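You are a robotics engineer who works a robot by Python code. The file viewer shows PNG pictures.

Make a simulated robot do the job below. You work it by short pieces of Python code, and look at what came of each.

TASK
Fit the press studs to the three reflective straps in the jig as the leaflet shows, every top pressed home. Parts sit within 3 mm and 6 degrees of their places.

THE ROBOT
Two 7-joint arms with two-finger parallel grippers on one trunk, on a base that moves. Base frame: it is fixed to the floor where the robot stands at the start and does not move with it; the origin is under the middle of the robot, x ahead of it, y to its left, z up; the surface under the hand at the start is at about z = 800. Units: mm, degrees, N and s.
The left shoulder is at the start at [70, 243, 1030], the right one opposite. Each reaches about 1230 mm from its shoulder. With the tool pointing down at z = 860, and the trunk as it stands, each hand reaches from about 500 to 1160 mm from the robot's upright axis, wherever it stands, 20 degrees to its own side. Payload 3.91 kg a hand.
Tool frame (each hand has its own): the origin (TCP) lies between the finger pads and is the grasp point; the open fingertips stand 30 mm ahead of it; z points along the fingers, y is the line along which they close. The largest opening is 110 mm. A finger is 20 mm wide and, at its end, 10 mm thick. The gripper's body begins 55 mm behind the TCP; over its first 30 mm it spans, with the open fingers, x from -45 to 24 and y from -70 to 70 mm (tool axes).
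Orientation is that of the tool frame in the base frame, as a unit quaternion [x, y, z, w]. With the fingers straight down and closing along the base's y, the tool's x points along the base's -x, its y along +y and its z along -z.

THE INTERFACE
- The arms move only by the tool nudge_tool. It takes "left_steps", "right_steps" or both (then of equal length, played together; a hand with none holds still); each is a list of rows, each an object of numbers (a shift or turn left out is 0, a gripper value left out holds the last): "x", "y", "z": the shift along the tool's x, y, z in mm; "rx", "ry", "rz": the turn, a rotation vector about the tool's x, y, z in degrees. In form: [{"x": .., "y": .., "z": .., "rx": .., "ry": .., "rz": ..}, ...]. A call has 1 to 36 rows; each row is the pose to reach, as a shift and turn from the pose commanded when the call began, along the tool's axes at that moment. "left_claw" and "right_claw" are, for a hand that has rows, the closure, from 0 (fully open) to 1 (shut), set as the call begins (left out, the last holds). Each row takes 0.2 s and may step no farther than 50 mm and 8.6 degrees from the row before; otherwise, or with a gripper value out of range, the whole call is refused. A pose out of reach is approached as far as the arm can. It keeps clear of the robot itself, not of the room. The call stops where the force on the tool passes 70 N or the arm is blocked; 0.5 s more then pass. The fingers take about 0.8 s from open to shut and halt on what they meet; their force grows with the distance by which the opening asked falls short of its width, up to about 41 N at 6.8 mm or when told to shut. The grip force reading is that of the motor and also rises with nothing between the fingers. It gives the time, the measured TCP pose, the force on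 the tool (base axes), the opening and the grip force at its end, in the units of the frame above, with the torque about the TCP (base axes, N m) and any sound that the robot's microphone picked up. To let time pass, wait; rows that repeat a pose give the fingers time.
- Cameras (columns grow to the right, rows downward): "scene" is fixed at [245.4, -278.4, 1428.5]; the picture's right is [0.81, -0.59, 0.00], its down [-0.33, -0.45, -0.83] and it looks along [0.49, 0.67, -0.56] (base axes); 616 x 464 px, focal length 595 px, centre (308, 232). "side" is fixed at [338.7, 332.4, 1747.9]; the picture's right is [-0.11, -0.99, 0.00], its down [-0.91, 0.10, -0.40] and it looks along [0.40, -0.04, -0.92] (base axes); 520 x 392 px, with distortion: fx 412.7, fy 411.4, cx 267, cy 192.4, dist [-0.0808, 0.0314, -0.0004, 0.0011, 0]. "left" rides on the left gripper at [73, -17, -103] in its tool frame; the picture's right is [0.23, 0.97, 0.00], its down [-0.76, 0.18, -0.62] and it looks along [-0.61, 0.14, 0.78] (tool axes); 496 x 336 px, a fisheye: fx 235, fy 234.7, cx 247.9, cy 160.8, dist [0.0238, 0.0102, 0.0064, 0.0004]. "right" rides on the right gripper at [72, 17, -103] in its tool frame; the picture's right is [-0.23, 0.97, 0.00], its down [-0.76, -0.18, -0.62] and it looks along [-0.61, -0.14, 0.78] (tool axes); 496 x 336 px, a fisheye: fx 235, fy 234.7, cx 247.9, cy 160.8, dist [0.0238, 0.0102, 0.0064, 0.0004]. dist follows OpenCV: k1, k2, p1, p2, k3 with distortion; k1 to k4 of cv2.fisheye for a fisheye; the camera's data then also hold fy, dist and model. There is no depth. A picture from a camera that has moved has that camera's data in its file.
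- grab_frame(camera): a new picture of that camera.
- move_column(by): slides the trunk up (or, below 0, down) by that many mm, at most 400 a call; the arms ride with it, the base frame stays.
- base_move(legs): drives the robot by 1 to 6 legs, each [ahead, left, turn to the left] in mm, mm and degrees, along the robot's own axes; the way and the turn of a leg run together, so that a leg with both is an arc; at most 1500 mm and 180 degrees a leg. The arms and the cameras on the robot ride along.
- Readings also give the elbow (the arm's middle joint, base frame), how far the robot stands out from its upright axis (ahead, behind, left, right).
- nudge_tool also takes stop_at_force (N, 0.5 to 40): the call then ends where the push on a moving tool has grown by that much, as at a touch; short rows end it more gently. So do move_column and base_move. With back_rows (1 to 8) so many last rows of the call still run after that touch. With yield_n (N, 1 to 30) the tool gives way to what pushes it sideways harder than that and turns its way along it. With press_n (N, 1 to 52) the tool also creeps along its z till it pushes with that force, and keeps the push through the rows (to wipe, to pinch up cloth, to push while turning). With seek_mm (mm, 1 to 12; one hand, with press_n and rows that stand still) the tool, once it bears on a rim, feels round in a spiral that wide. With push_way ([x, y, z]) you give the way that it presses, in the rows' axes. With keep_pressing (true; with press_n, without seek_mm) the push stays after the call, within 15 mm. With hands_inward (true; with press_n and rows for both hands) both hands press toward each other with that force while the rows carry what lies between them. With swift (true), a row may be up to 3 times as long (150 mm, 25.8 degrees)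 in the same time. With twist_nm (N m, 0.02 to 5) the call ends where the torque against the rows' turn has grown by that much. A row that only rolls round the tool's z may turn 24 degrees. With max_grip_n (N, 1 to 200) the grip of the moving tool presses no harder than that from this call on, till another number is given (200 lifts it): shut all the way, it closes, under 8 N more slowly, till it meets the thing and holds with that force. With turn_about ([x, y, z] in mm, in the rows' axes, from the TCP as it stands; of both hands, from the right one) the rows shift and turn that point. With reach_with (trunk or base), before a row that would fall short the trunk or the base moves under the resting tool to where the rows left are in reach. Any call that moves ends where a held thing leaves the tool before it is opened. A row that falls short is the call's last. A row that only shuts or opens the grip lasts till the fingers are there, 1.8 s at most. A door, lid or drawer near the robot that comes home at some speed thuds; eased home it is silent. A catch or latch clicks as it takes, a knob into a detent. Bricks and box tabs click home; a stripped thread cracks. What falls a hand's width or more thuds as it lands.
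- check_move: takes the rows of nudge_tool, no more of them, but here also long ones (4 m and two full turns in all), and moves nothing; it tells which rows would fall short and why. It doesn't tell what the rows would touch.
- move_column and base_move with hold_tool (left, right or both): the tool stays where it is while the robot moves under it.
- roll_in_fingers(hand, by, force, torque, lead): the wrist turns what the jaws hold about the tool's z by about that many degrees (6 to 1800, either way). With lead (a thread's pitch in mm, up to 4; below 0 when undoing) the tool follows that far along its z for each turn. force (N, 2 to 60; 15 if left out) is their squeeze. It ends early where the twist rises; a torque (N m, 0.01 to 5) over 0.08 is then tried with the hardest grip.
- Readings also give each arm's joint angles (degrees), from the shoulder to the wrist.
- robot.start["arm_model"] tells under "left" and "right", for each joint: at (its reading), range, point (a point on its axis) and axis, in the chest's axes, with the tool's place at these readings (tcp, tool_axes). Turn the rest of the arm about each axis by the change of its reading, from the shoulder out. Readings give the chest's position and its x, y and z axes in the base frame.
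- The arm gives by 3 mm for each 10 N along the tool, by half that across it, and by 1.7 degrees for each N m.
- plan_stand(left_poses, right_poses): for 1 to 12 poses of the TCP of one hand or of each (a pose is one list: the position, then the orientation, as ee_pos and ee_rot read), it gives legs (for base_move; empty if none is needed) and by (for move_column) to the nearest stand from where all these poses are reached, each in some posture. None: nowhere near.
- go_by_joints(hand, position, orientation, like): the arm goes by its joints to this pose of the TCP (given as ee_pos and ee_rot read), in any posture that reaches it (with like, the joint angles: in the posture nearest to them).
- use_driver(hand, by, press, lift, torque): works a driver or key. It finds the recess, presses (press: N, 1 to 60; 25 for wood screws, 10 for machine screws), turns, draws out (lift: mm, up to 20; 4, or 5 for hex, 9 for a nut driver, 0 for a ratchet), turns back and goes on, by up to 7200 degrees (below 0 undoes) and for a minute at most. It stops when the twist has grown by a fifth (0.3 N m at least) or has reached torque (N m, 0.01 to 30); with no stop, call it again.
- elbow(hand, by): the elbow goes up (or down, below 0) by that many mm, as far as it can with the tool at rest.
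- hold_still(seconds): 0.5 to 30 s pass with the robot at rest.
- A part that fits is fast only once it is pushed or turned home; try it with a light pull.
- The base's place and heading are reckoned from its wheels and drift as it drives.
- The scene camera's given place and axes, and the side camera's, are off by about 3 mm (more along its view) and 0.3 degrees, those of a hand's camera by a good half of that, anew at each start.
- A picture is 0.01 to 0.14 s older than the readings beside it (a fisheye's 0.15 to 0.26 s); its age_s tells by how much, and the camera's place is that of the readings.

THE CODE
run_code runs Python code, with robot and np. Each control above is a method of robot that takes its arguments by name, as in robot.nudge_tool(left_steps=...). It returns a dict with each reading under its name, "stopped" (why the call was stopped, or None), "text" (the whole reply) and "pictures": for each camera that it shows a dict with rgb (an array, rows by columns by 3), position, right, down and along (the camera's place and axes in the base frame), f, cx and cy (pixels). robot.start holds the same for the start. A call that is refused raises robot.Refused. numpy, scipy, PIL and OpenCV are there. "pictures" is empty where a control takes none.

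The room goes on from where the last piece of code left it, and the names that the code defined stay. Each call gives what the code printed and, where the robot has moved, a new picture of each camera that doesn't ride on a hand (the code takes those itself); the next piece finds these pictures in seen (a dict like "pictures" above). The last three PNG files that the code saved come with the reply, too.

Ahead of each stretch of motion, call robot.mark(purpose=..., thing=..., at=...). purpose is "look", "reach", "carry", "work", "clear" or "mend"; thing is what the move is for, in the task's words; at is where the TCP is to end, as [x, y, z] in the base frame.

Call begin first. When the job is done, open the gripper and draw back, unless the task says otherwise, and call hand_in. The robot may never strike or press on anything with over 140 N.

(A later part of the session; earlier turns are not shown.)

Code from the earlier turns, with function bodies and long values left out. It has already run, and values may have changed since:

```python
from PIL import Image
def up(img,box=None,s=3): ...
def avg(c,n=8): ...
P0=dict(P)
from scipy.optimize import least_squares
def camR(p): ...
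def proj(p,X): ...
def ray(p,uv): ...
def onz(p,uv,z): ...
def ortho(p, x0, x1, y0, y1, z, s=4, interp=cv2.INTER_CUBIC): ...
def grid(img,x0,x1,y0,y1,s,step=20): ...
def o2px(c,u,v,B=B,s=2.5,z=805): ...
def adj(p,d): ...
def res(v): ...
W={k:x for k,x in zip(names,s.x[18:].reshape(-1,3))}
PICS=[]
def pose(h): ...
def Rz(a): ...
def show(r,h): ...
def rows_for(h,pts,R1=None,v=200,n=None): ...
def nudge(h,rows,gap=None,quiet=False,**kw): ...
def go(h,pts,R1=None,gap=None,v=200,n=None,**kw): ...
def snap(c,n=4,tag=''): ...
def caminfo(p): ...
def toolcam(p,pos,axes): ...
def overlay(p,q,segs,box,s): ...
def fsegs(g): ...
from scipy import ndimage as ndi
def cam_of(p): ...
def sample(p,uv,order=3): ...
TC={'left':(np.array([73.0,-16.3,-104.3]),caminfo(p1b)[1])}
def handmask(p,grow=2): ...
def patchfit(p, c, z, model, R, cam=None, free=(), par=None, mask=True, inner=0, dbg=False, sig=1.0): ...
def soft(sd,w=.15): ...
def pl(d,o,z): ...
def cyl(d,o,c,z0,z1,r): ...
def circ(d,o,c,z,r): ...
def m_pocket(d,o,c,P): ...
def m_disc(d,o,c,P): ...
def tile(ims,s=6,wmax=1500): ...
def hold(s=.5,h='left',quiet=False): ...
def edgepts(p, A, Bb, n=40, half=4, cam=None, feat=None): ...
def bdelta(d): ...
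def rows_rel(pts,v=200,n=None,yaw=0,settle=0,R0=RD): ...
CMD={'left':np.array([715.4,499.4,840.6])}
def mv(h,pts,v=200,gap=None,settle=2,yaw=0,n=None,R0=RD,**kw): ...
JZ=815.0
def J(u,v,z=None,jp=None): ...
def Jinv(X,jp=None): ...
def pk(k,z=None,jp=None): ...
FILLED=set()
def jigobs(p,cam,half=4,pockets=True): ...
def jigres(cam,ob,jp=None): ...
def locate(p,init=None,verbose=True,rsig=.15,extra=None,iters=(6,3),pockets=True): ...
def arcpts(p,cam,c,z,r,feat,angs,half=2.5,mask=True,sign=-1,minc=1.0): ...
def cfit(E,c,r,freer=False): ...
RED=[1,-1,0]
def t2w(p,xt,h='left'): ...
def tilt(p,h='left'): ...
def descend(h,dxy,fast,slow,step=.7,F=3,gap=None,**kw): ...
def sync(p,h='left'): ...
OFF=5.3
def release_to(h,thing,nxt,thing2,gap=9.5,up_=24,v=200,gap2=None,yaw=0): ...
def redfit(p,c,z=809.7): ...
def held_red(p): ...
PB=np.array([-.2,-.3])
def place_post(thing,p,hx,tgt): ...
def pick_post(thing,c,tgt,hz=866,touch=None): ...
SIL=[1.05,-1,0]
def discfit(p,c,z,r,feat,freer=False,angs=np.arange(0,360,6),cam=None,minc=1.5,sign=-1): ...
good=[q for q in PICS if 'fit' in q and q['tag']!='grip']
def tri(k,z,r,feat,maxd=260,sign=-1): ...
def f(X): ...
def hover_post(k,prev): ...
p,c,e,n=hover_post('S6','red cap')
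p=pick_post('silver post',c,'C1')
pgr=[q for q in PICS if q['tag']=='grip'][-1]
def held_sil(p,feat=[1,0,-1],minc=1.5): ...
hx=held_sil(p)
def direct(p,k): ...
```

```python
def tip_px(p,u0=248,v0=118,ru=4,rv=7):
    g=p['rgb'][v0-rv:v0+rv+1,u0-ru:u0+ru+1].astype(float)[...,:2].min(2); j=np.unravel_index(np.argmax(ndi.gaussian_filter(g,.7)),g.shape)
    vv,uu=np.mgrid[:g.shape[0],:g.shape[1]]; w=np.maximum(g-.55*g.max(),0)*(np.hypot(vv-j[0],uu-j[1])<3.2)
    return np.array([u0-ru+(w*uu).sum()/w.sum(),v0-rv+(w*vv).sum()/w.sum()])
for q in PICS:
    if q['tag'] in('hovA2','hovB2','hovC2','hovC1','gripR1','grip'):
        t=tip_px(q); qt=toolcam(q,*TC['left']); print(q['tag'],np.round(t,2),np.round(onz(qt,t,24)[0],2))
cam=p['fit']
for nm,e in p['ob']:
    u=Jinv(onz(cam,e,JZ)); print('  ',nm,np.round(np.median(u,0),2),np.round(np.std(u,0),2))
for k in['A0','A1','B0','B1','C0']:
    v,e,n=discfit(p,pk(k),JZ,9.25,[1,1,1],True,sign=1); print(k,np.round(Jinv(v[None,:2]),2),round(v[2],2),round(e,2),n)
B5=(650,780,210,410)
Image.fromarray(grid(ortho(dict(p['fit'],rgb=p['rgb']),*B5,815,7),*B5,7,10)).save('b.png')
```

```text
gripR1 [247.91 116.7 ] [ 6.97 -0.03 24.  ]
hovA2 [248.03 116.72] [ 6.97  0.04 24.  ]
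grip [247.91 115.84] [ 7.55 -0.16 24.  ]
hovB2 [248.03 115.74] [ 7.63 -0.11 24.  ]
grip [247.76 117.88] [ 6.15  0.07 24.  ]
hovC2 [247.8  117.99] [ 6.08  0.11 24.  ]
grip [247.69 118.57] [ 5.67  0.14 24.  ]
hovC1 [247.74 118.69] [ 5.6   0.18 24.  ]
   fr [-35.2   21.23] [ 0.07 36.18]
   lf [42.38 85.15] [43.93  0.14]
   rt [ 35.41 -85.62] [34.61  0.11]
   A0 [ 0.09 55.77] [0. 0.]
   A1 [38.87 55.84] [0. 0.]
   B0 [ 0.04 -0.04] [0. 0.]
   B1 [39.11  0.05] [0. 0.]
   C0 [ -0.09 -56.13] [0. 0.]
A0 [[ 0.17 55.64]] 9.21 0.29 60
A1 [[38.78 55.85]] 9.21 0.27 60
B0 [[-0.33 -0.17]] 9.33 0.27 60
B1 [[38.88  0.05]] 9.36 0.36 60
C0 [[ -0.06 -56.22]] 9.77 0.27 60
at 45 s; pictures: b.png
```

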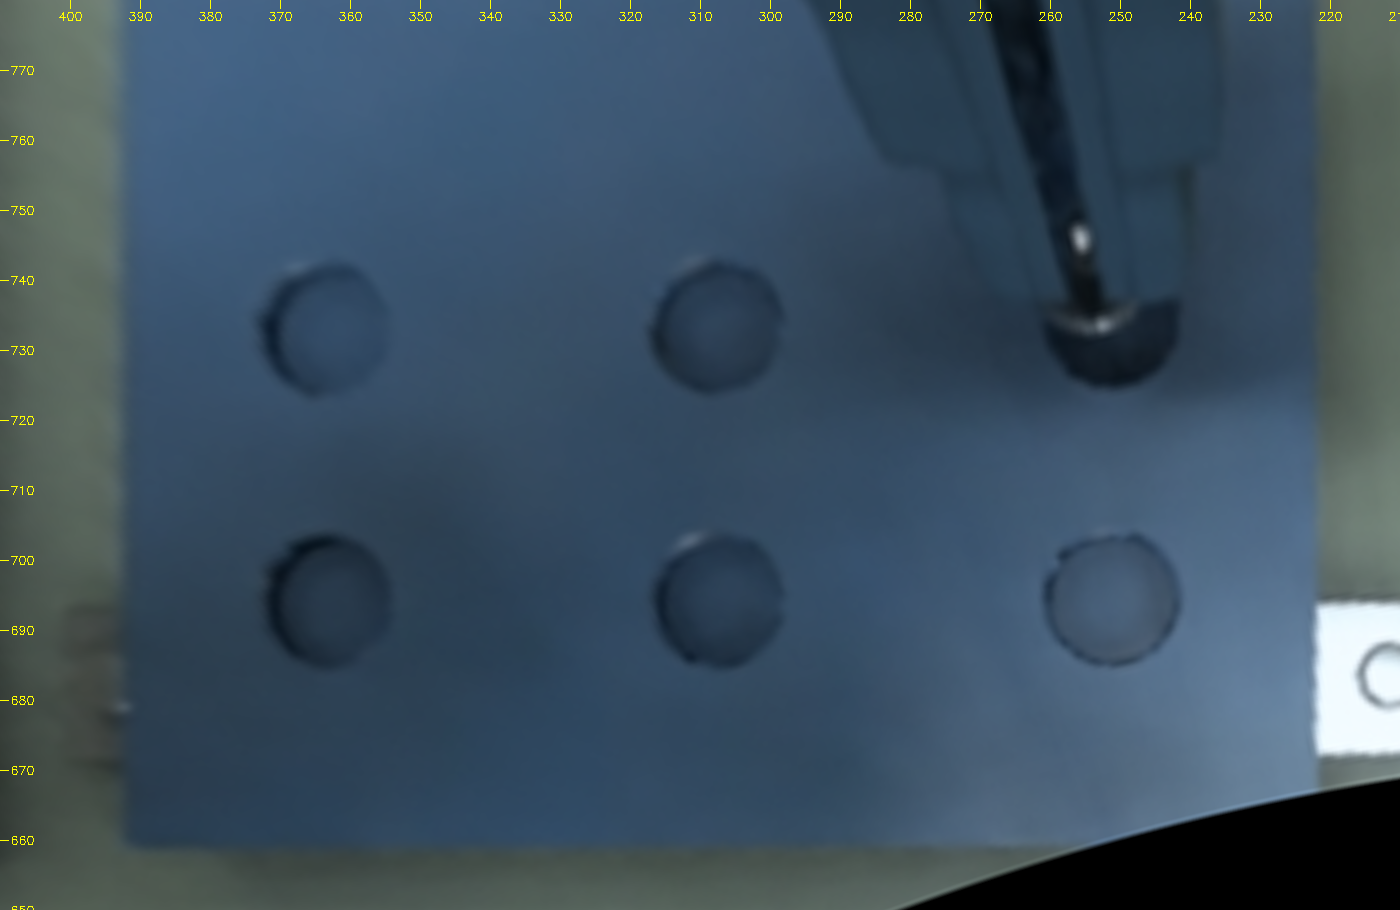

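```python
def held_tip(p):
    X=onz(toolcam(p,*TC['left']),tip_px(p),24)[0]; hx=np.array([X[0]-1.45,.2,33.3]); print('   held',np.round(hx,2),'tip y',round(X[1],2)); return hx,abs(X[1])<.7 and 2.5<hx[0]<7.5
def set_post(p,k):
    global PB
    hx,ok=held_tip(p); dd=direct(p,k)
    if not ok or np.abs(dd).max()>1.0: print('CHECK'); return None,None
    PB=np.array([dd[0]*.7+.05,dd[1]*.5-.15])
    q,e=place_post('silver post',p,hx,k); return q,e
q,e=set_post(p,'C1')
up(q['rgb'],(200,70,300,150),8).save('a.png')
```

```text
held [ 4.15  0.2  33.3 ] tip y 0.18
   pocket direct [ 0.28 -0.28]
t 48.1 left [738.5, 251.9, 845.1] rot [ 0.    0.11 -0.11] F [0.9, -0.1, 0.1] gap 2.8 grip 17.4 stop stopped in row 12 (left hand): the force on the tool changed by as much as was asked; the commanded pose now lies on the row's line, as far along as the tool got {}
   went down about 21.3 cmd [737.5 251.5 845.3]
seatC1 corr [-0.91  0.91  2.55 -0.58 -0.04  0.02] rms 0.46 [('fr', 45), ('lf', 43), ('rt', 38), ('A0', 1), ('A1', 1), ('B0', 1), ('B1', 1), ('C0', 1)]
   true-cmd [ 0.78 -0.13  2.01] tilt [-0.63  0.14  0.16]
   asked [ 0.37 -0.97] got [  1.14  -1.11 -19.29] vs pocket [ 0.37  0.06 -0.99]
at 48 s; pictures: scene, side, a.png
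```

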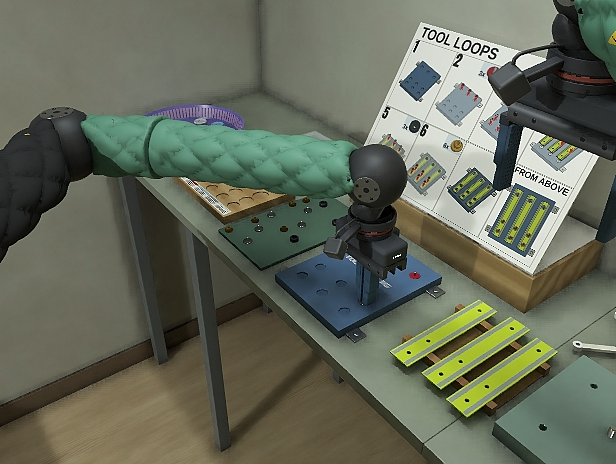

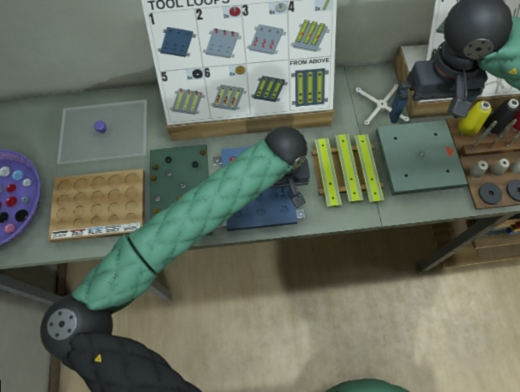

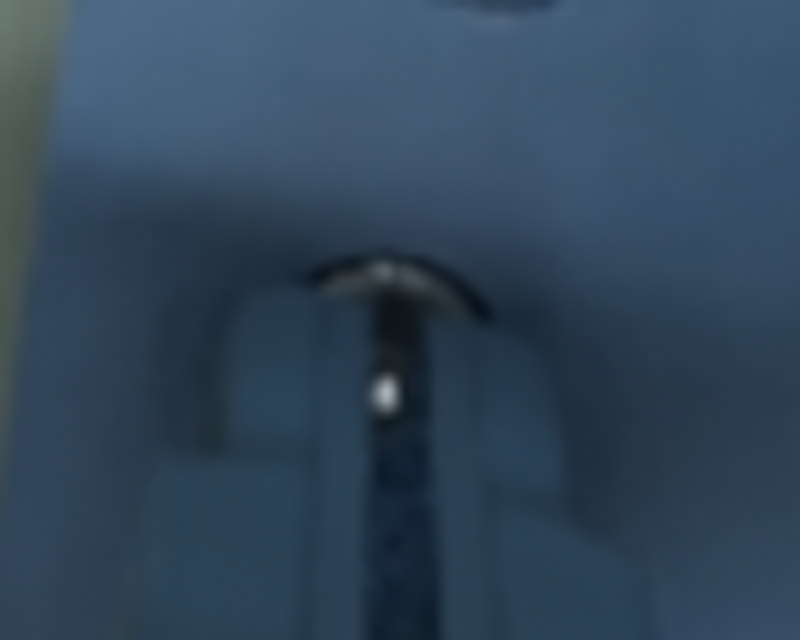

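```python
DR=np.array([.5,-.2])
def cycle(k,tgt,prev):
    FILLED.add(prev)
    p,c,e,n=hover_post(k,'silver post')
    if c is None or e>.5 or n<22 or np.linalg.norm(c-W[k][:2])>3: 
        up(p['rgb'],s=3).save('a.png'); print('LOOK'); return None
    p=pick_post('silver post',c,tgt)
    if p is None: return None
    q,e=set_post(p,tgt)
    if q is None: up(p['rgb'],s=3).save('a.png'); return None
    return q,e
q,e=cycle('S5','B1','C1')
up(q['rgb'],s=3).save('a.png')
```

```text
t 52.2 left [833.2, 531.8, 855.2] rot [0.11 0.11 0.  ] F [-0.3, 0.4, -0.3] gap 10.6 grip 0.0 stop None {}
hovS5 corr [ 1.54  0.15  1.06 -0.03 -0.01  0.05] rms 0.13 [('bk', 35), ('lf', 34)]
   true-cmd [ 1.39 -0.23  0.1 ] tilt [0.14 0.08 0.04]
   silver at [828.44 530.94] 0.54 36 map [828.  531.6 809.2]
LOOK
Traceback (most recent call last):
  File "code32", line 13, in <module>
    q,e=cycle('S5','B1','C1')
    ^^^
TypeError: cannot unpack non-iterable NoneType object
at 52 s; pictures: scene, side, a.png
```

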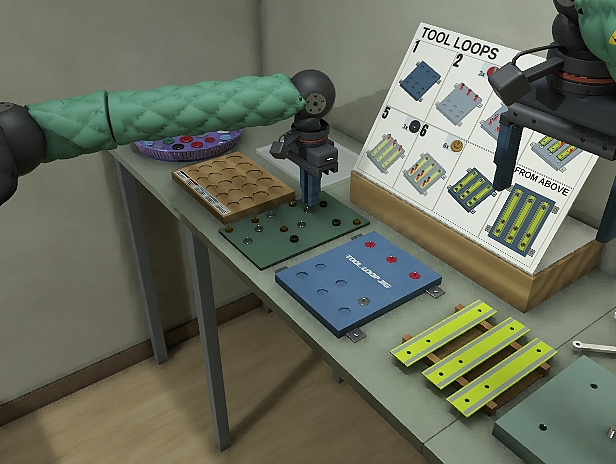

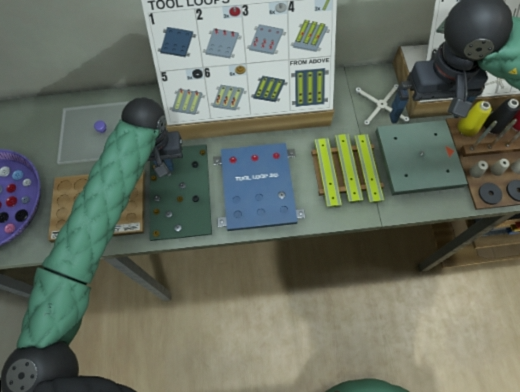

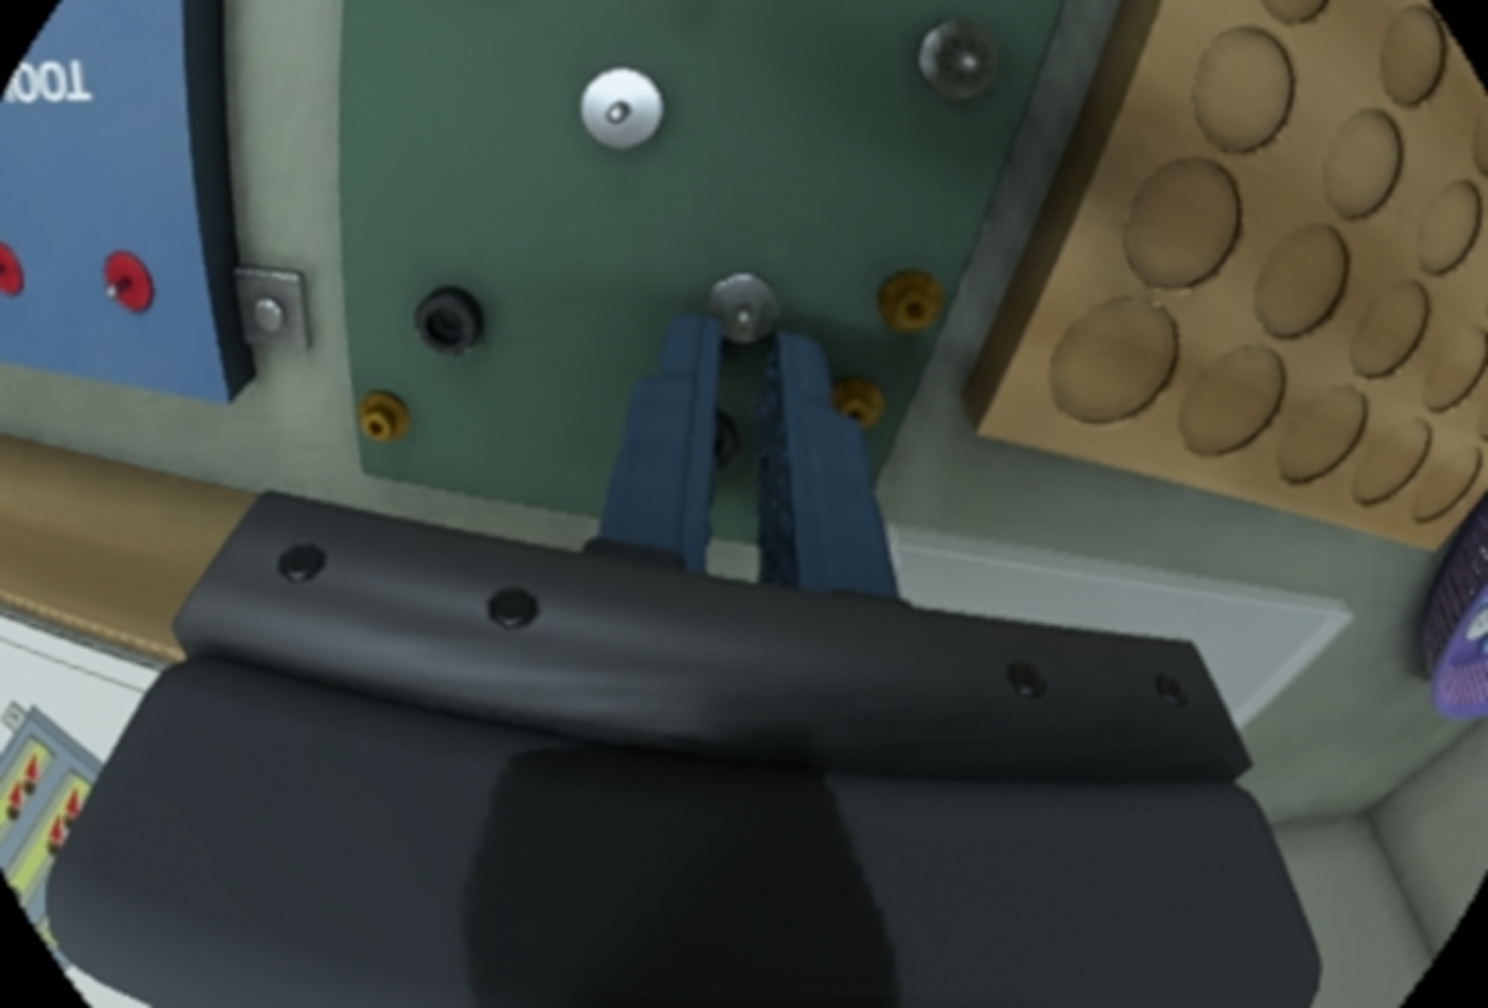

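```python
p=pick_post('silver post',np.array([828.6,531.1]),'B1')
q,e=set_post(p,'B1')
up((q or p)['rgb'],s=3).save('a.png')
```

```text
t 54.2 left [833.0, 531.7, 840.7] rot [0.   0.11 0.  ] F [0.3, -0.2, 0.2] gap 10.6 grip 0.0 stop stopped in row 7 (left hand): the force on the tool changed by as much as was asked; the commanded pose now lies on the row's line, as far along as the tool got {}
   went down about 15.6 cmd [833.4 531.3 840.5]
t 55.6 left [833.2, 532.2, 841.0] rot [0.23 0.11 0.  ] F [-1.2, 0.2, -0.4] gap 2.7 grip 16.7 stop None {}
t 58.3 left [735.7, 308.9, 864.4] rot [0.23 0.11 0.  ] F [0.1, 0.2, -0.3] gap 2.7 grip 17.7 stop None {}
hovB1 corr [ 0.3   0.08 -0.38 -0.33 -0.01  0.12] rms 0.43 [('fr', 26), ('lf', 48), ('rt', 44), ('A0', 1), ('A1', 1), ('B0', 1), ('C0', 1)]
   true-cmd [-2.74  0.5  -1.3 ] tilt [-0.06  0.01  0.12]
   held [ 4.51  0.2  33.3 ] tip y 0.06
   pocket direct [-0.12  0.04]
t 61.6 left [737.7, 308.4, 845.1] rot [0.23 0.   0.  ] F [0.0, 0.7, 0.1] gap 2.7 grip 17.6 stop stopped in row 14 (left hand): the force on the tool changed by as much as was asked; the commanded pose now lies on the row's line, as far along as the tool got {}
   went down about 20.8 cmd [737.2 307.4 843.9]
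seatB1 corr [-0.45  1.31 -0.28 -0.34 -0.02  0.05] rms 0.59 [('fr', 24), ('lf', 43), ('rt', 38), ('A0', 1), ('A1', 1), ('B0', 1), ('C0', 1)]
   true-cmd [0.8  0.41 2.53] tilt [-0.1  -0.03  0.1 ]
   asked [ 1.42 -0.59] got [  2.24  -0.2  -18.27] vs pocket [ 0.32  0.59 -1.87]
at 62 s; pictures: scene, side, a.png
```

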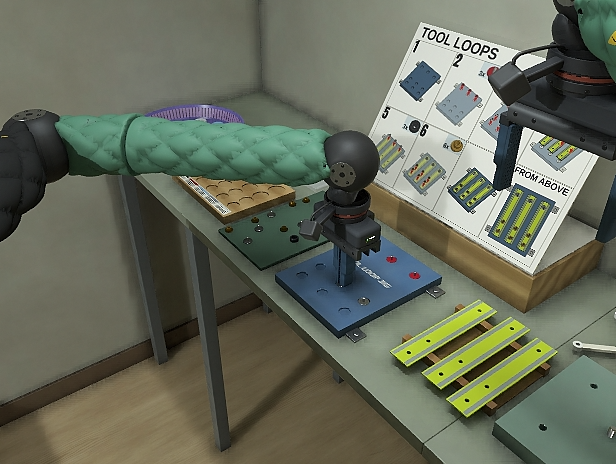

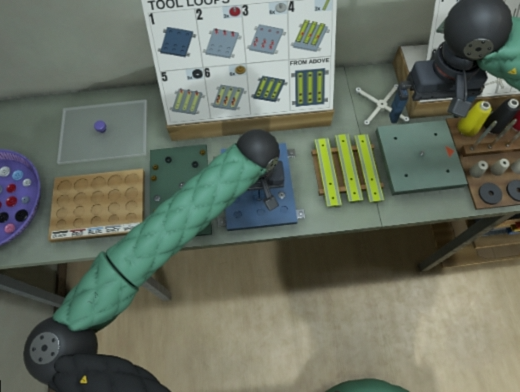

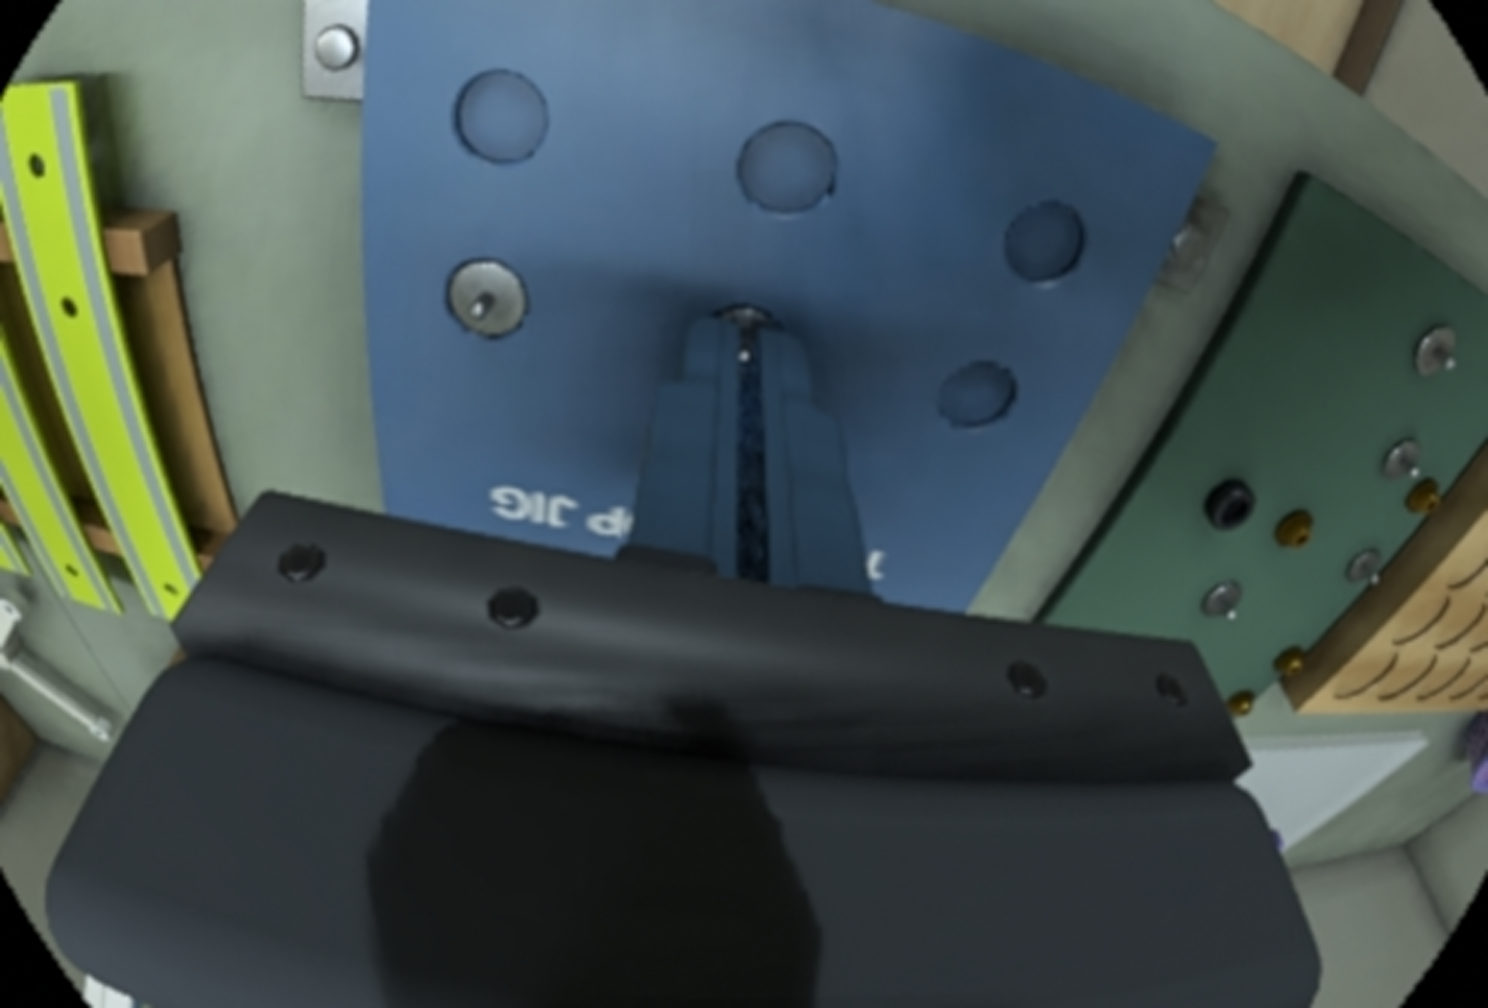

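```python
DR=np.array([.6,-.1])
def cycle(k,tgt,prev):
    FILLED.add(prev)
    p,c,e,n=hover_post(k,'silver post')
    if c is None or e>.8 or n<20 or np.linalg.norm(c-W[k][:2])>2.5: 
        print('LOOK'); return p,None
    p2_=pick_post('silver post',(c+W[k][:2])/2*0+c+[.2,0],tgt)
    if p2_ is None: return snap('left'),None
    q,e=set_post(p2_,tgt)
    if q is None: return p2_,None
    return q,e
q,e=cycle('S4','A1','B1')
up(q['rgb'],s=2).save('a.png')
if e is not None and e[2]<-.5 and np.linalg.norm(e[:2])<.9:
    q,e=cycle('S3','C0','A1')
    up(q['rgb'],s=3).save('b.png')
```

```text
t 64.9 left [793.4, 496.4, 856.4] rot [0.23 0.11 0.  ] F [0.0, 0.7, 0.3] gap 9.7 grip 0.0 stop None {}
hovS4 corr [-0.19 -0.23 -0.03 -0.03  0.04  0.12] rms 0.15 [('bk', 40), ('lf', 42)]
   true-cmd [-0.03 -1.35  0.56] tilt [0.29 0.08 0.08]
   silver at [788.29 496.14] 0.34 33 map [788.1 496.4 809.5]
t 67.3 left [792.6, 498.2, 841.2] rot [ 0.23  0.11 -0.11] F [-0.3, 0.2, 0.1] gap 9.7 grip 0.1 stop stopped in row 9 (left hand): the force on the tool changed by as much as was asked; the commanded pose now lies on the row's line, as far along as the tool got {}
   went down about 16.9 cmd [793.2 496.2 839.7]
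t 68.6 left [792.3, 498.5, 841.6] rot [ 0.    0.34 -0.11] F [-0.7, 0.1, 0.3] gap 2.7 grip 17.6 stop None {}
t 70.6 left [738.0, 365.4, 864.5] rot [0.   0.34 0.  ] F [0.0, 0.8, -0.1] gap 2.7 grip 17.9 stop None {}
hovA1 corr [ 0.13  1.24  0.37 -0.14 -0.01  0.16] rms 0.31 [('fr', 5), ('lf', 28), ('rt', 45), ('A0', 1), ('B0', 1), ('C0', 1)]
   true-cmd [-1.23  0.99 -0.87] tilt [-0.04  0.26  0.11]
   held [ 4.62  0.2  33.3 ] tip y 0.01
   pocket direct [-0.15 -0.25]
t 73.4 left [739.0, 363.7, 846.1] rot [ 0.    0.34 -0.11] F [0.6, -0.3, -0.6] gap 2.7 grip 18.0 stop stopped in row 12 (left hand): the force on the tool changed by as much as was asked; the commanded pose now lies on the row's line, as far along as the tool got {}
   went down about 19.8 cmd [737.1 363.1 845.3]
seatA1 corr [ 0.45  0.22 -0.27 -0.13  0.07  0.08] rms 0.41 [('fr', 4), ('lf', 25), ('rt', 45), ('A0', 1), ('B0', 1), ('C0', 1)]
   true-cmd [1.2  0.09 0.84] tilt [-0.05  0.24  0.1 ]
   asked [ 0.06 -1.33] got [  1.27  -1.25 -19.02] vs pocket [ 0.62  0.19 -2.17]
t 76.6 left [765.0, 562.1, 855.8] rot [ 0.11  0.23 -0.23] F [-0.3, 0.3, 0.3] gap 9.5 grip 0.2 stop None {}
hovS3 corr [ 0.58  0.39  0.36 -0.01  0.02  0.04] rms 0.12 [('bk', 37), ('lf', 53)]
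   true-cmd [-0.22  0.53  0.46] tilt [0.19 0.13 0.  ]
   silver at [760.91 560.68] 0.31 32 map [760.5 560.5 810.5]
t 79.0 left [766.8, 562.0, 840.5] rot [ 0.11  0.34 -0.23] F [0.4, 0.9, -0.2] gap 9.5 grip 0.0 stop stopped in row 10 (left hand): the force on the tool changed by as much as was asked; the commanded pose now lies on the row's line, as far along as the tool got {}
   went down about 17.6 cmd [765.8 560.8 838.9]
t 80.3 left [766.6, 562.0, 840.6] rot [-0.11  0.23  0.  ] F [0.2, -0.8, -0.1] gap 2.5 grip 17.8 stop None {}
t 83.6 left [698.4, 251.4, 866.4] rot [0.34 0.23 0.  ] F [0.0, 0.2, -0.2] gap 3.2 grip 16.8 stop None {}
hovC0 corr [ 0.51  1.55  0.76 -0.45 -0.    0.01] rms 0.43 [('fr', 60), ('lf', 36), ('rt', 23), ('A0', 1), ('B0', 1)]
   true-cmd [-2.05 -0.96  0.45] tilt [-0.25  0.12 -0.01]
   held [ 4.71  0.2  33.3 ] tip y 0.06
   pocket direct [ 0.18 -0.39]
t 86.5 left [700.9, 252.9, 845.8] rot [0.34 0.34 0.  ] F [-0.1, -0.3, -0.3] gap 3.2 grip 16.8 stop stopped in row 12 (left hand): the force on the tool changed by as much as was asked; the commanded pose now lies on the row's line, as far along as the tool got {}
   went down about 21.2 cmd [698.8 251.  845.3]
seatC0 corr [-0.96  0.87  0.45 -0.53 -0.02 -0.09] rms 0.43 [('fr', 60), ('lf', 31), ('rt', 27), ('A0', 1), ('B0', 1)]
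   true-cmd [1.01 0.44 2.08] tilt [-0.4   0.14 -0.05]
   asked [1.1  0.66] got [  2.1    1.01 -19.07] vs pocket [ 0.4   0.45 -0.92]
at 86 s; pictures: scene, side, a.png, b.png
```

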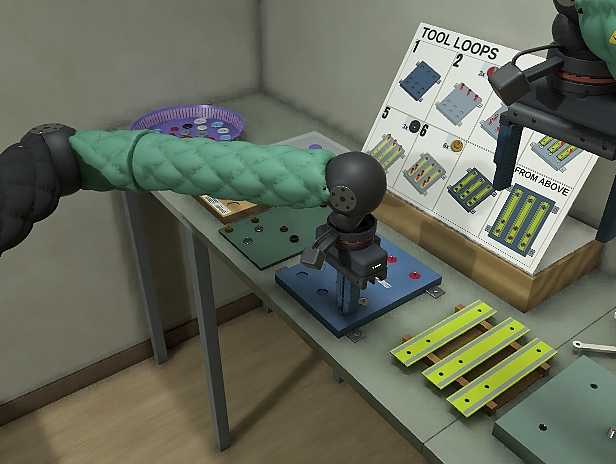

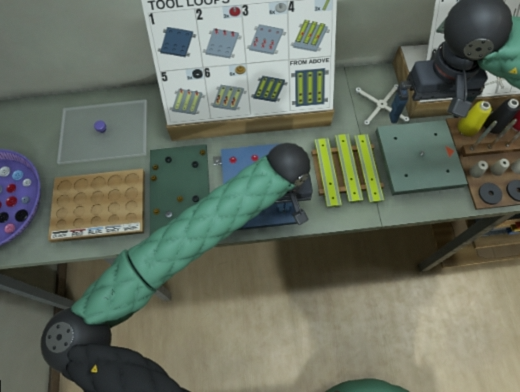

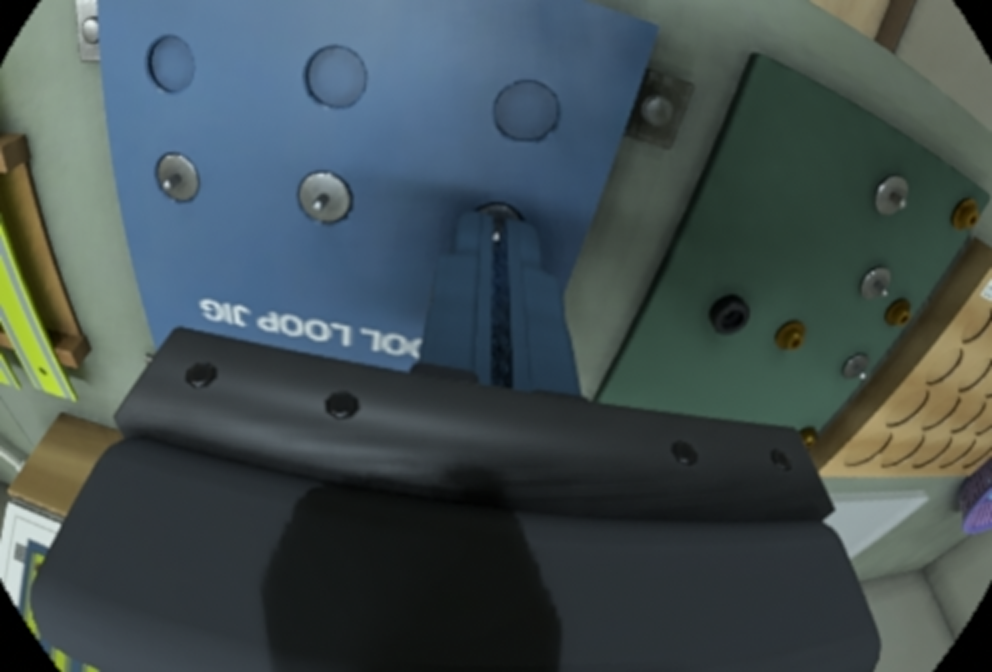

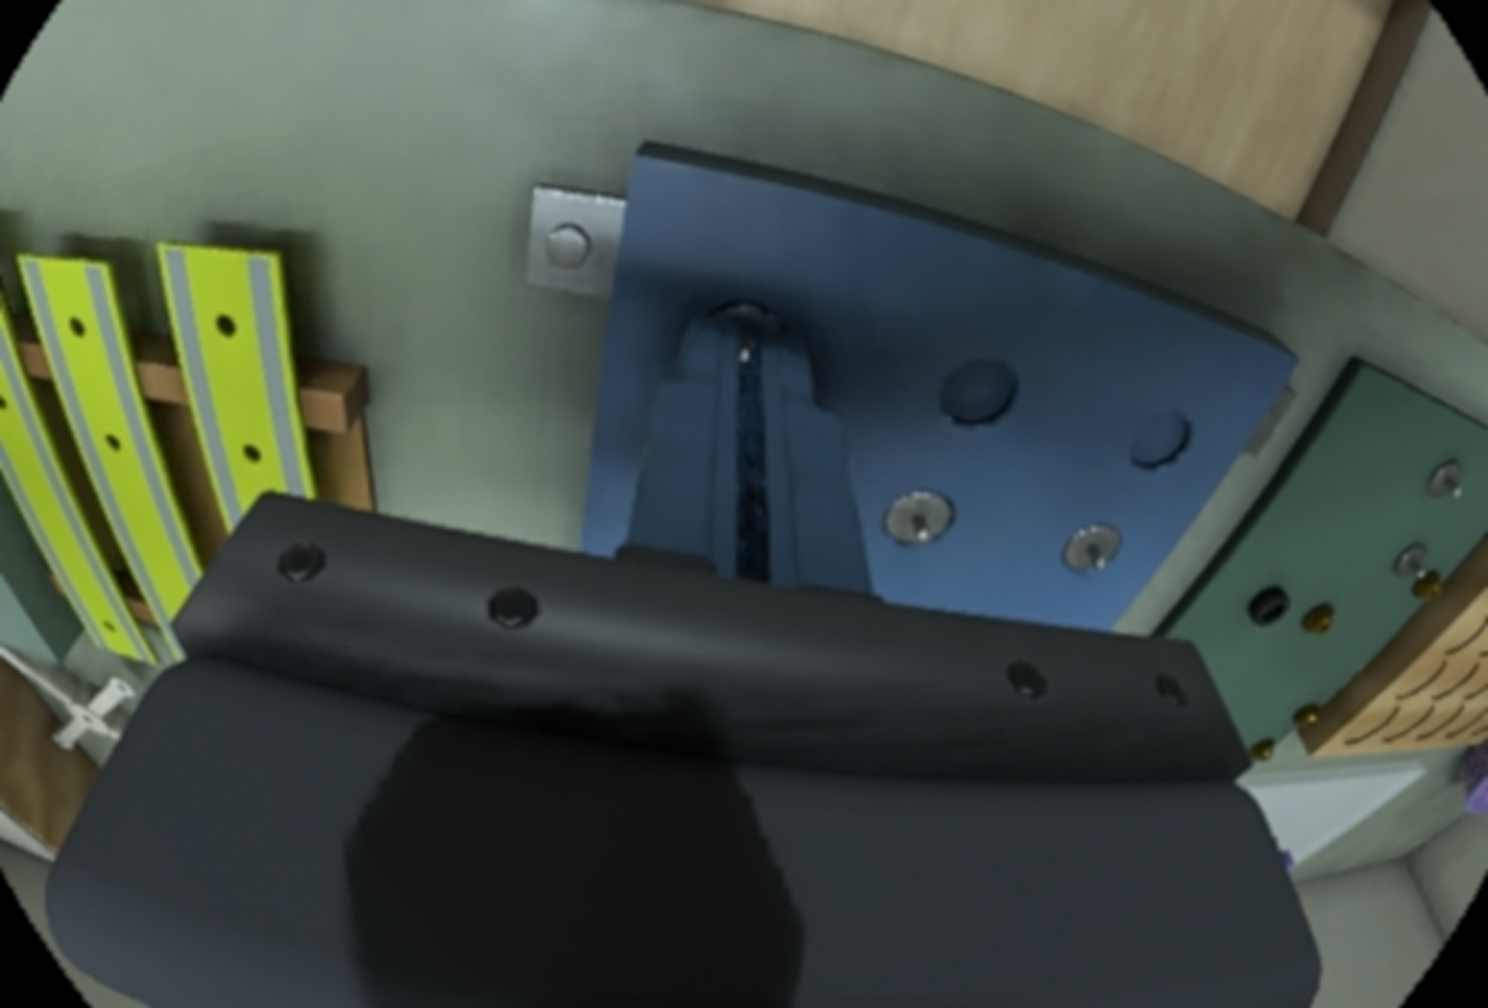

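```python
DR=np.array([.95,.1])
q,e=cycle('S2','B0','C0')
up(q['rgb'],s=2).save('a.png')
if e is not None and e[2]<-.5 and np.linalg.norm(e[:2])<.9:
    q,e=cycle('S1','A0','B0')
    up(q['rgb'],s=3).save('b.png')
```

```text
t 90.8 left [719.6, 535.0, 853.8] rot [0.23 0.34 0.  ] F [0.5, 0.5, 0.1] gap 9.8 grip 0.1 stop None {}
hovS2 corr [ 2.09  0.52  0.53 -0.02  0.21  0.02] rms 0.27 [('fr', 7), ('bk', 34), ('lf', 44), ('A0', 1)]
   true-cmd [-0.26  1.52 -1.59] tilt [0.11 0.43 0.02]
   silver at [715.13 532.17] 0.43 30 map [714.8 532.5 810. ]
t 93.0 left [721.2, 532.0, 841.4] rot [0.23 0.34 0.  ] F [0.6, 0.1, 0.3] gap 9.8 grip 0.0 stop stopped in row 9 (left hand): the force on the tool changed by as much as was asked; the commanded pose now lies on the row's line, as far along as the tool got {}
   went down about 15.5 cmd [719.7 532.1 838.9]
t 94.6 left [720.8, 532.2, 841.6] rot [0. 0. 0.] F [0.0, -0.1, -0.9] gap 2.9 grip 17.5 stop None {}
t 97.2 left [699.1, 306.3, 865.4] rot [0. 0. 0.] F [-0.7, 0.3, 0.9] gap 2.9 grip 18.0 stop None {}
hovB0 corr [ 0.32  0.03 -1.05 -0.02 -0.03  0.02] rms 0.25 [('fr', 60), ('lf', 36), ('rt', 36), ('A0', 1)]
   true-cmd [-1.35 -1.18 -1.13] tilt [ 0.06 -0.08  0.03]
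   held [ 5.23  0.2  33.3 ] tip y -0.04
   pocket direct [ 0.04 -0.02]
t 99.9 left [699.3, 307.6, 846.8] rot [0. 0. 0.] F [0.4, -0.2, -1.5] gap 2.9 grip 18.3 stop stopped in row 11 (left hand): the force on the tool changed by as much as was asked; the commanded pose now lies on the row's line, as far along as the tool got {}
   went down about 18.9 cmd [698.5 306.8 846. ]
seatB0 corr [-0.14 -1.23 -0.99 -0.06  0.02 -0.03] rms 0.26 [('fr', 60), ('lf', 31), ('rt', 31), ('A0', 1)]
   true-cmd [ 0.49 -0.33  0.78] tilt [ 0.13 -0.19  0.02]
   asked [0.35 0.69] got [  0.91   0.4  -18.09] vs pocket [-0.39 -0.39 -1.53]
t 102.9 left [683.9, 513.0, 857.5] rot [0. 0. 0.] F [0.2, 0.1, -0.4] gap 9.5 grip 0.1 stop None {}
hovS1 corr [1.19 1.07 0.27 0.08 0.12 0.05] rms 0.18 [('fr', 30), ('bk', 22), ('lf', 30), ('rt', 17), ('A0', 1)]
   true-cmd [0.27 1.65 1.99] tilt [ 0.15  0.17 -0.07]
   silver at [678.09 510.41] 0.65 34 map [677.7 511.2 808.2]
t 104.9 left [683.5, 510.3, 839.8] rot [0. 0. 0.] F [0.1, 0.0, 0.0] gap 9.5 grip 0.0 stop stopped in row 7 (left hand): the force on the tool changed by as much as was asked; the commanded pose now lies on the row's line, as far along as the tool got {}
   went down about 16.7 cmd [682.6 510.3 841.3]
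t 106.2 left [683.3, 510.3, 839.9] rot [ 0.    0.23 -0.11] F [0.0, 0.2, -0.1] gap 3.0 grip 17.7 stop None {}
t 108.4 left [697.7, 362.9, 864.4] rot [ 0.    0.23 -0.11] F [0.2, 0.2, 1.0] gap 3.0 grip 17.9 stop None {}
hovA0 corr [ 0.94 -1.33 -0.   -0.02  0.02  0.15] rms 0.17 [('fr', 60), ('lf', 16), ('rt', 37)]
   true-cmd [-1.7  -1.99 -0.86] tilt [-0.23  0.15  0.  ]
   held [ 4.42  0.2  33.3 ] tip y 0.13
   pocket direct [-0.26 -0.29]
t 111.0 left [698.3, 364.9, 846.6] rot [ 0.    0.23 -0.11] F [-0.3, -0.3, -0.3] gap 3.0 grip 17.6 stop stopped in row 11 (left hand): the force on the tool changed by as much as was asked; the commanded pose now lies on the row's line, as far along as the tool got {}
   went down about 19.2 cmd [697.4 362.8 846. ]
seatA0 corr [-0.58 -1.11  1.33 -0.02  0.02  0.14] rms 0.19 [('fr', 60), ('lf', 13), ('rt', 37)]
   true-cmd [0.82 0.5  1.1 ] tilt [-0.06  0.17  0.  ]
   asked [-0.17  1.53] got [  0.64   2.14 -18.05] vs pocket [-0.14  0.5  -1.19]
at 111 s; pictures: scene, side, a.png, b.png
```

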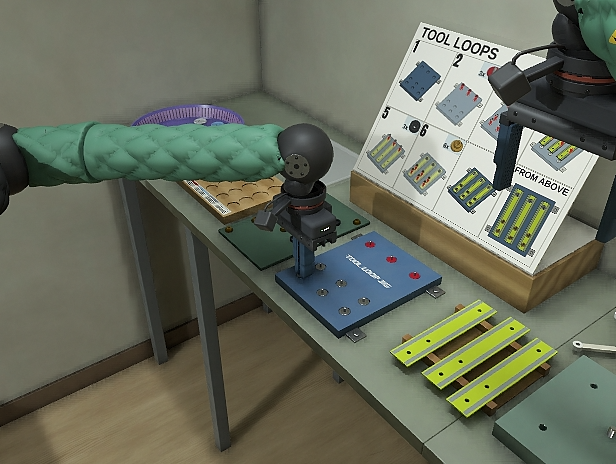

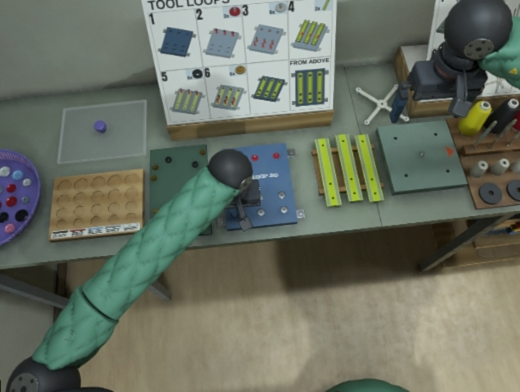

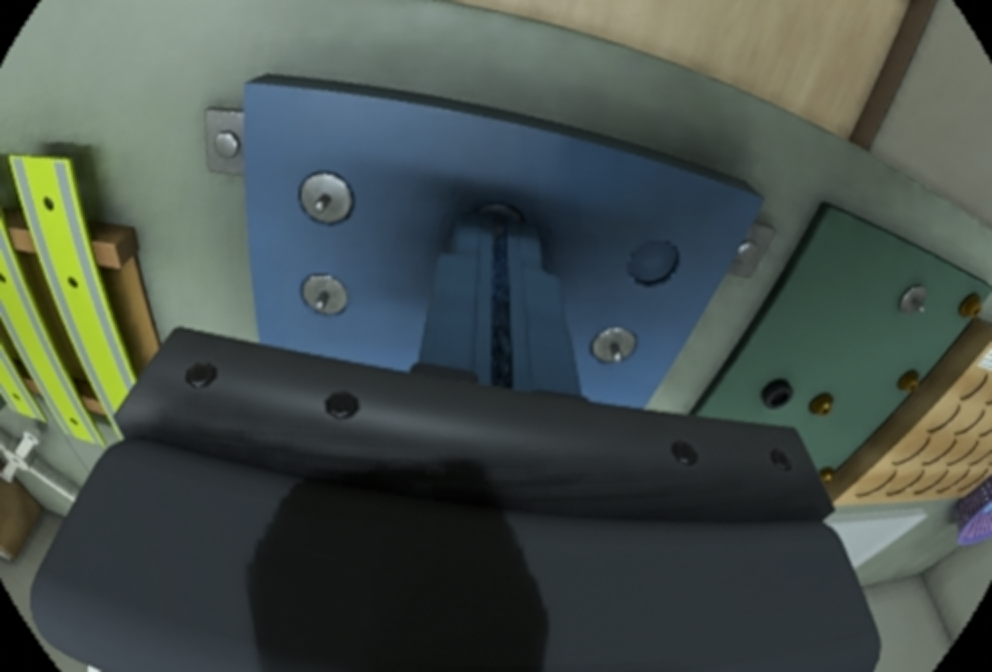

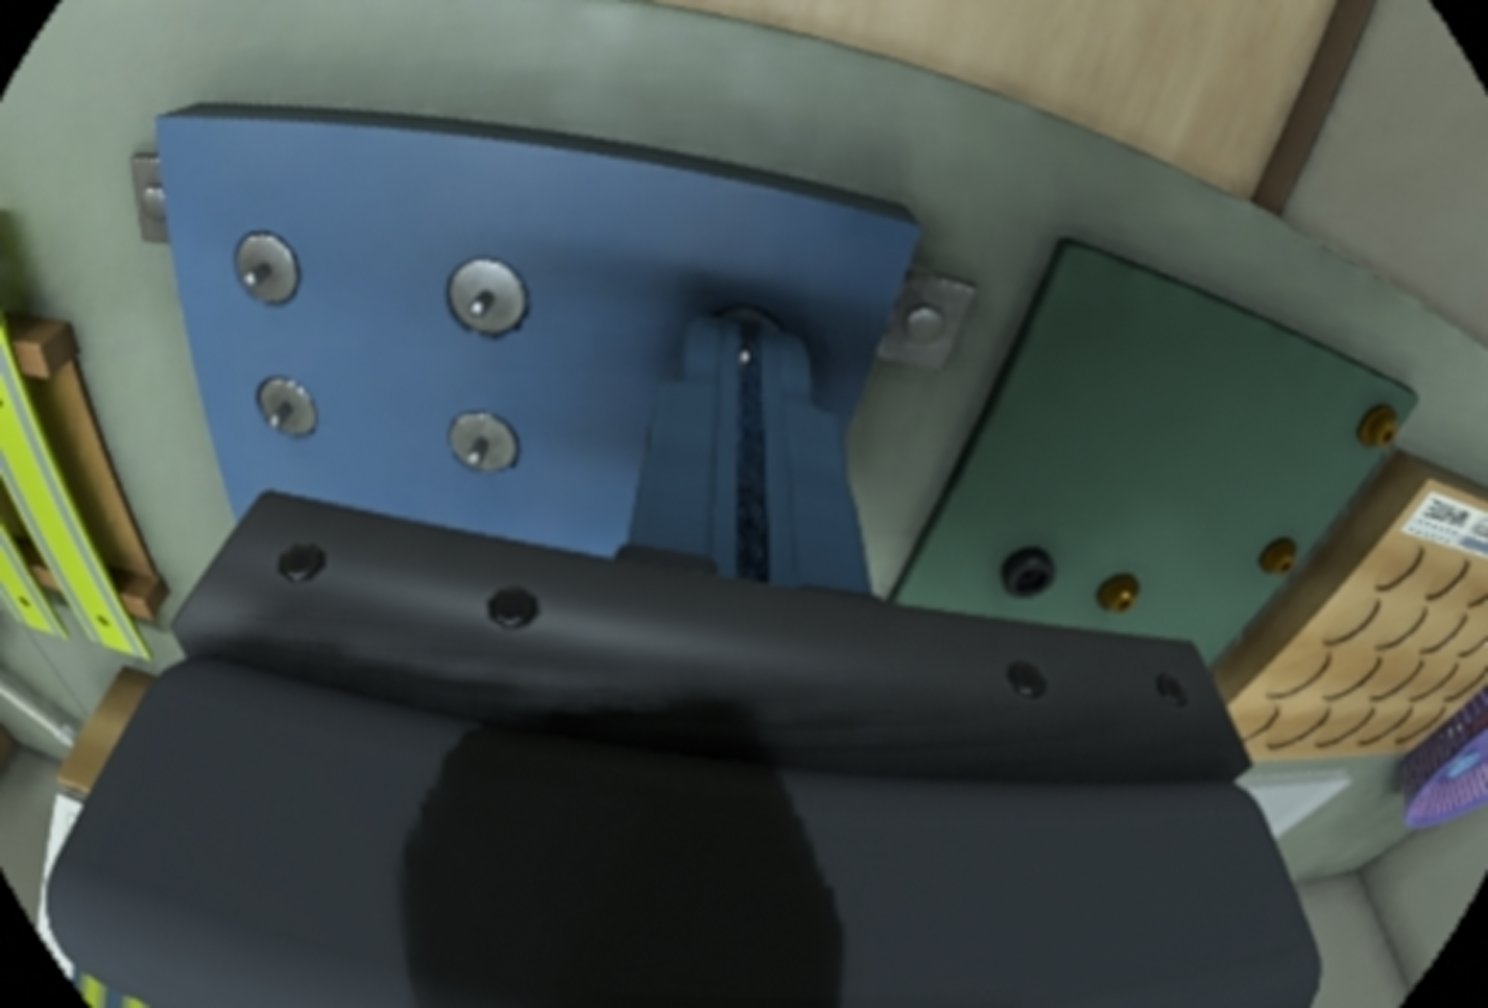

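```python
FILLED.add('A0')
good=[q for q in PICS if 'fit' in q and q['tag']!='grip']
def m_hole(d,o,c,P):
    top=circ(d,o,c,P['z'],P['r']); return [top]
def holeobs(k,z=818,maxd=260):
    rays=[]
    for q in good:
        cam=q['fit']
        if np.linalg.norm(cam['position']-W[k])>maxd: continue
        uv=proj(cam,np.r_[W[k][:2],z])[0]
        if not(8<uv[0]<488 and 8<uv[1]<250) or q['_m'][int(uv[1]),int(uv[0])]: continue
        o=patchfit(q,W[k][:2],z,m_hole,7,par=dict(z=z,r=2.7),free=('r',),sig=.8)
        if o and o['vis']>.9 and 1.8<o['par']['r']<3.6: rays.append((cam['position'],np.r_[o['c'],z],o['par']['r'],q['tag']))
    def f(X): return np.concatenate([ (o[:2]+(P_[:2]-o[:2])*(X[2]-o[2])/(z-o[2])-X[:2])*(150/np.linalg.norm(o-P_))**2 for o,P_,_,_ in rays]+[[(X[2]-z)*.05]])
    if not rays: return None
    s=least_squares(f,rays[0][1],loss='soft_l1',f_scale=.2); print(k,np.round(s.x,2),len(rays),'rms',round(float(np.std(s.fun)),2),'r',np.round([a[2] for a in rays],2)); return s.x
HW={k:holeobs(k,maxd=330) for k in['h10','h11','h12','h20','h21','h22','h30','h31','h32']}
q=[a for a in PICS if a['tag']=='hovC1'][0]
B6=(680,900,-10,170)
Image.fromarray(grid(ortho(dict(q['fit'],rgb=q['rgb']),*B6,818,6),*B6,6,10)).save('a.png')
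CMD['right']=np.array([739.8,-5.9,1139.2])
def chk(h,pts):
    r=robot.check_move(**{h+'_steps':[bdelta(np.array(p)-CMD[h]) for p in pts]}); print(r['text'])
chk('right',[[786,127,880],[786,127,843],[786,127,880],[769,307,870]])
```

```text
h10 [711.93 124.47 816.36] 8 rms 0.2 r [2.9  2.94 2.92 2.94 2.85 2.91 2.81 2.85]
h11 [752.2  124.05 815.8 ] 9 rms 0.22 r [2.92 2.91 2.76 2.86 2.89 2.82 2.72 2.76 2.8 ]
h12 [860.32 128.14 818.26] 5 rms 0.11 r [2.83 2.81 2.78 2.9  2.94]
h20 [718.3   70.45 819.2 ] 4 rms 0.13 r [2.89 2.99 2.89 2.87]
h21 [760.43  66.34 815.27] 4 rms 0.23 r [2.87 2.85 2.81 2.81]
h22 [865.71  76.07 821.08] 3 rms 0.11 r [2.83 2.85 3.  ]
h31 [751.99  17.46 818.  ] 1 rms 0.0 r [2.87]
right hand would fall short: row 4 (row 4: the arm would meet the other arm; short by 13.0 mm and 0.0 degrees; the last pose is in reach with the trunk moved by 50.0 mm; with reach_with the robot looks for a place from which the rows are in reach)
at 111 s; pictures: scene, side, a.png
```

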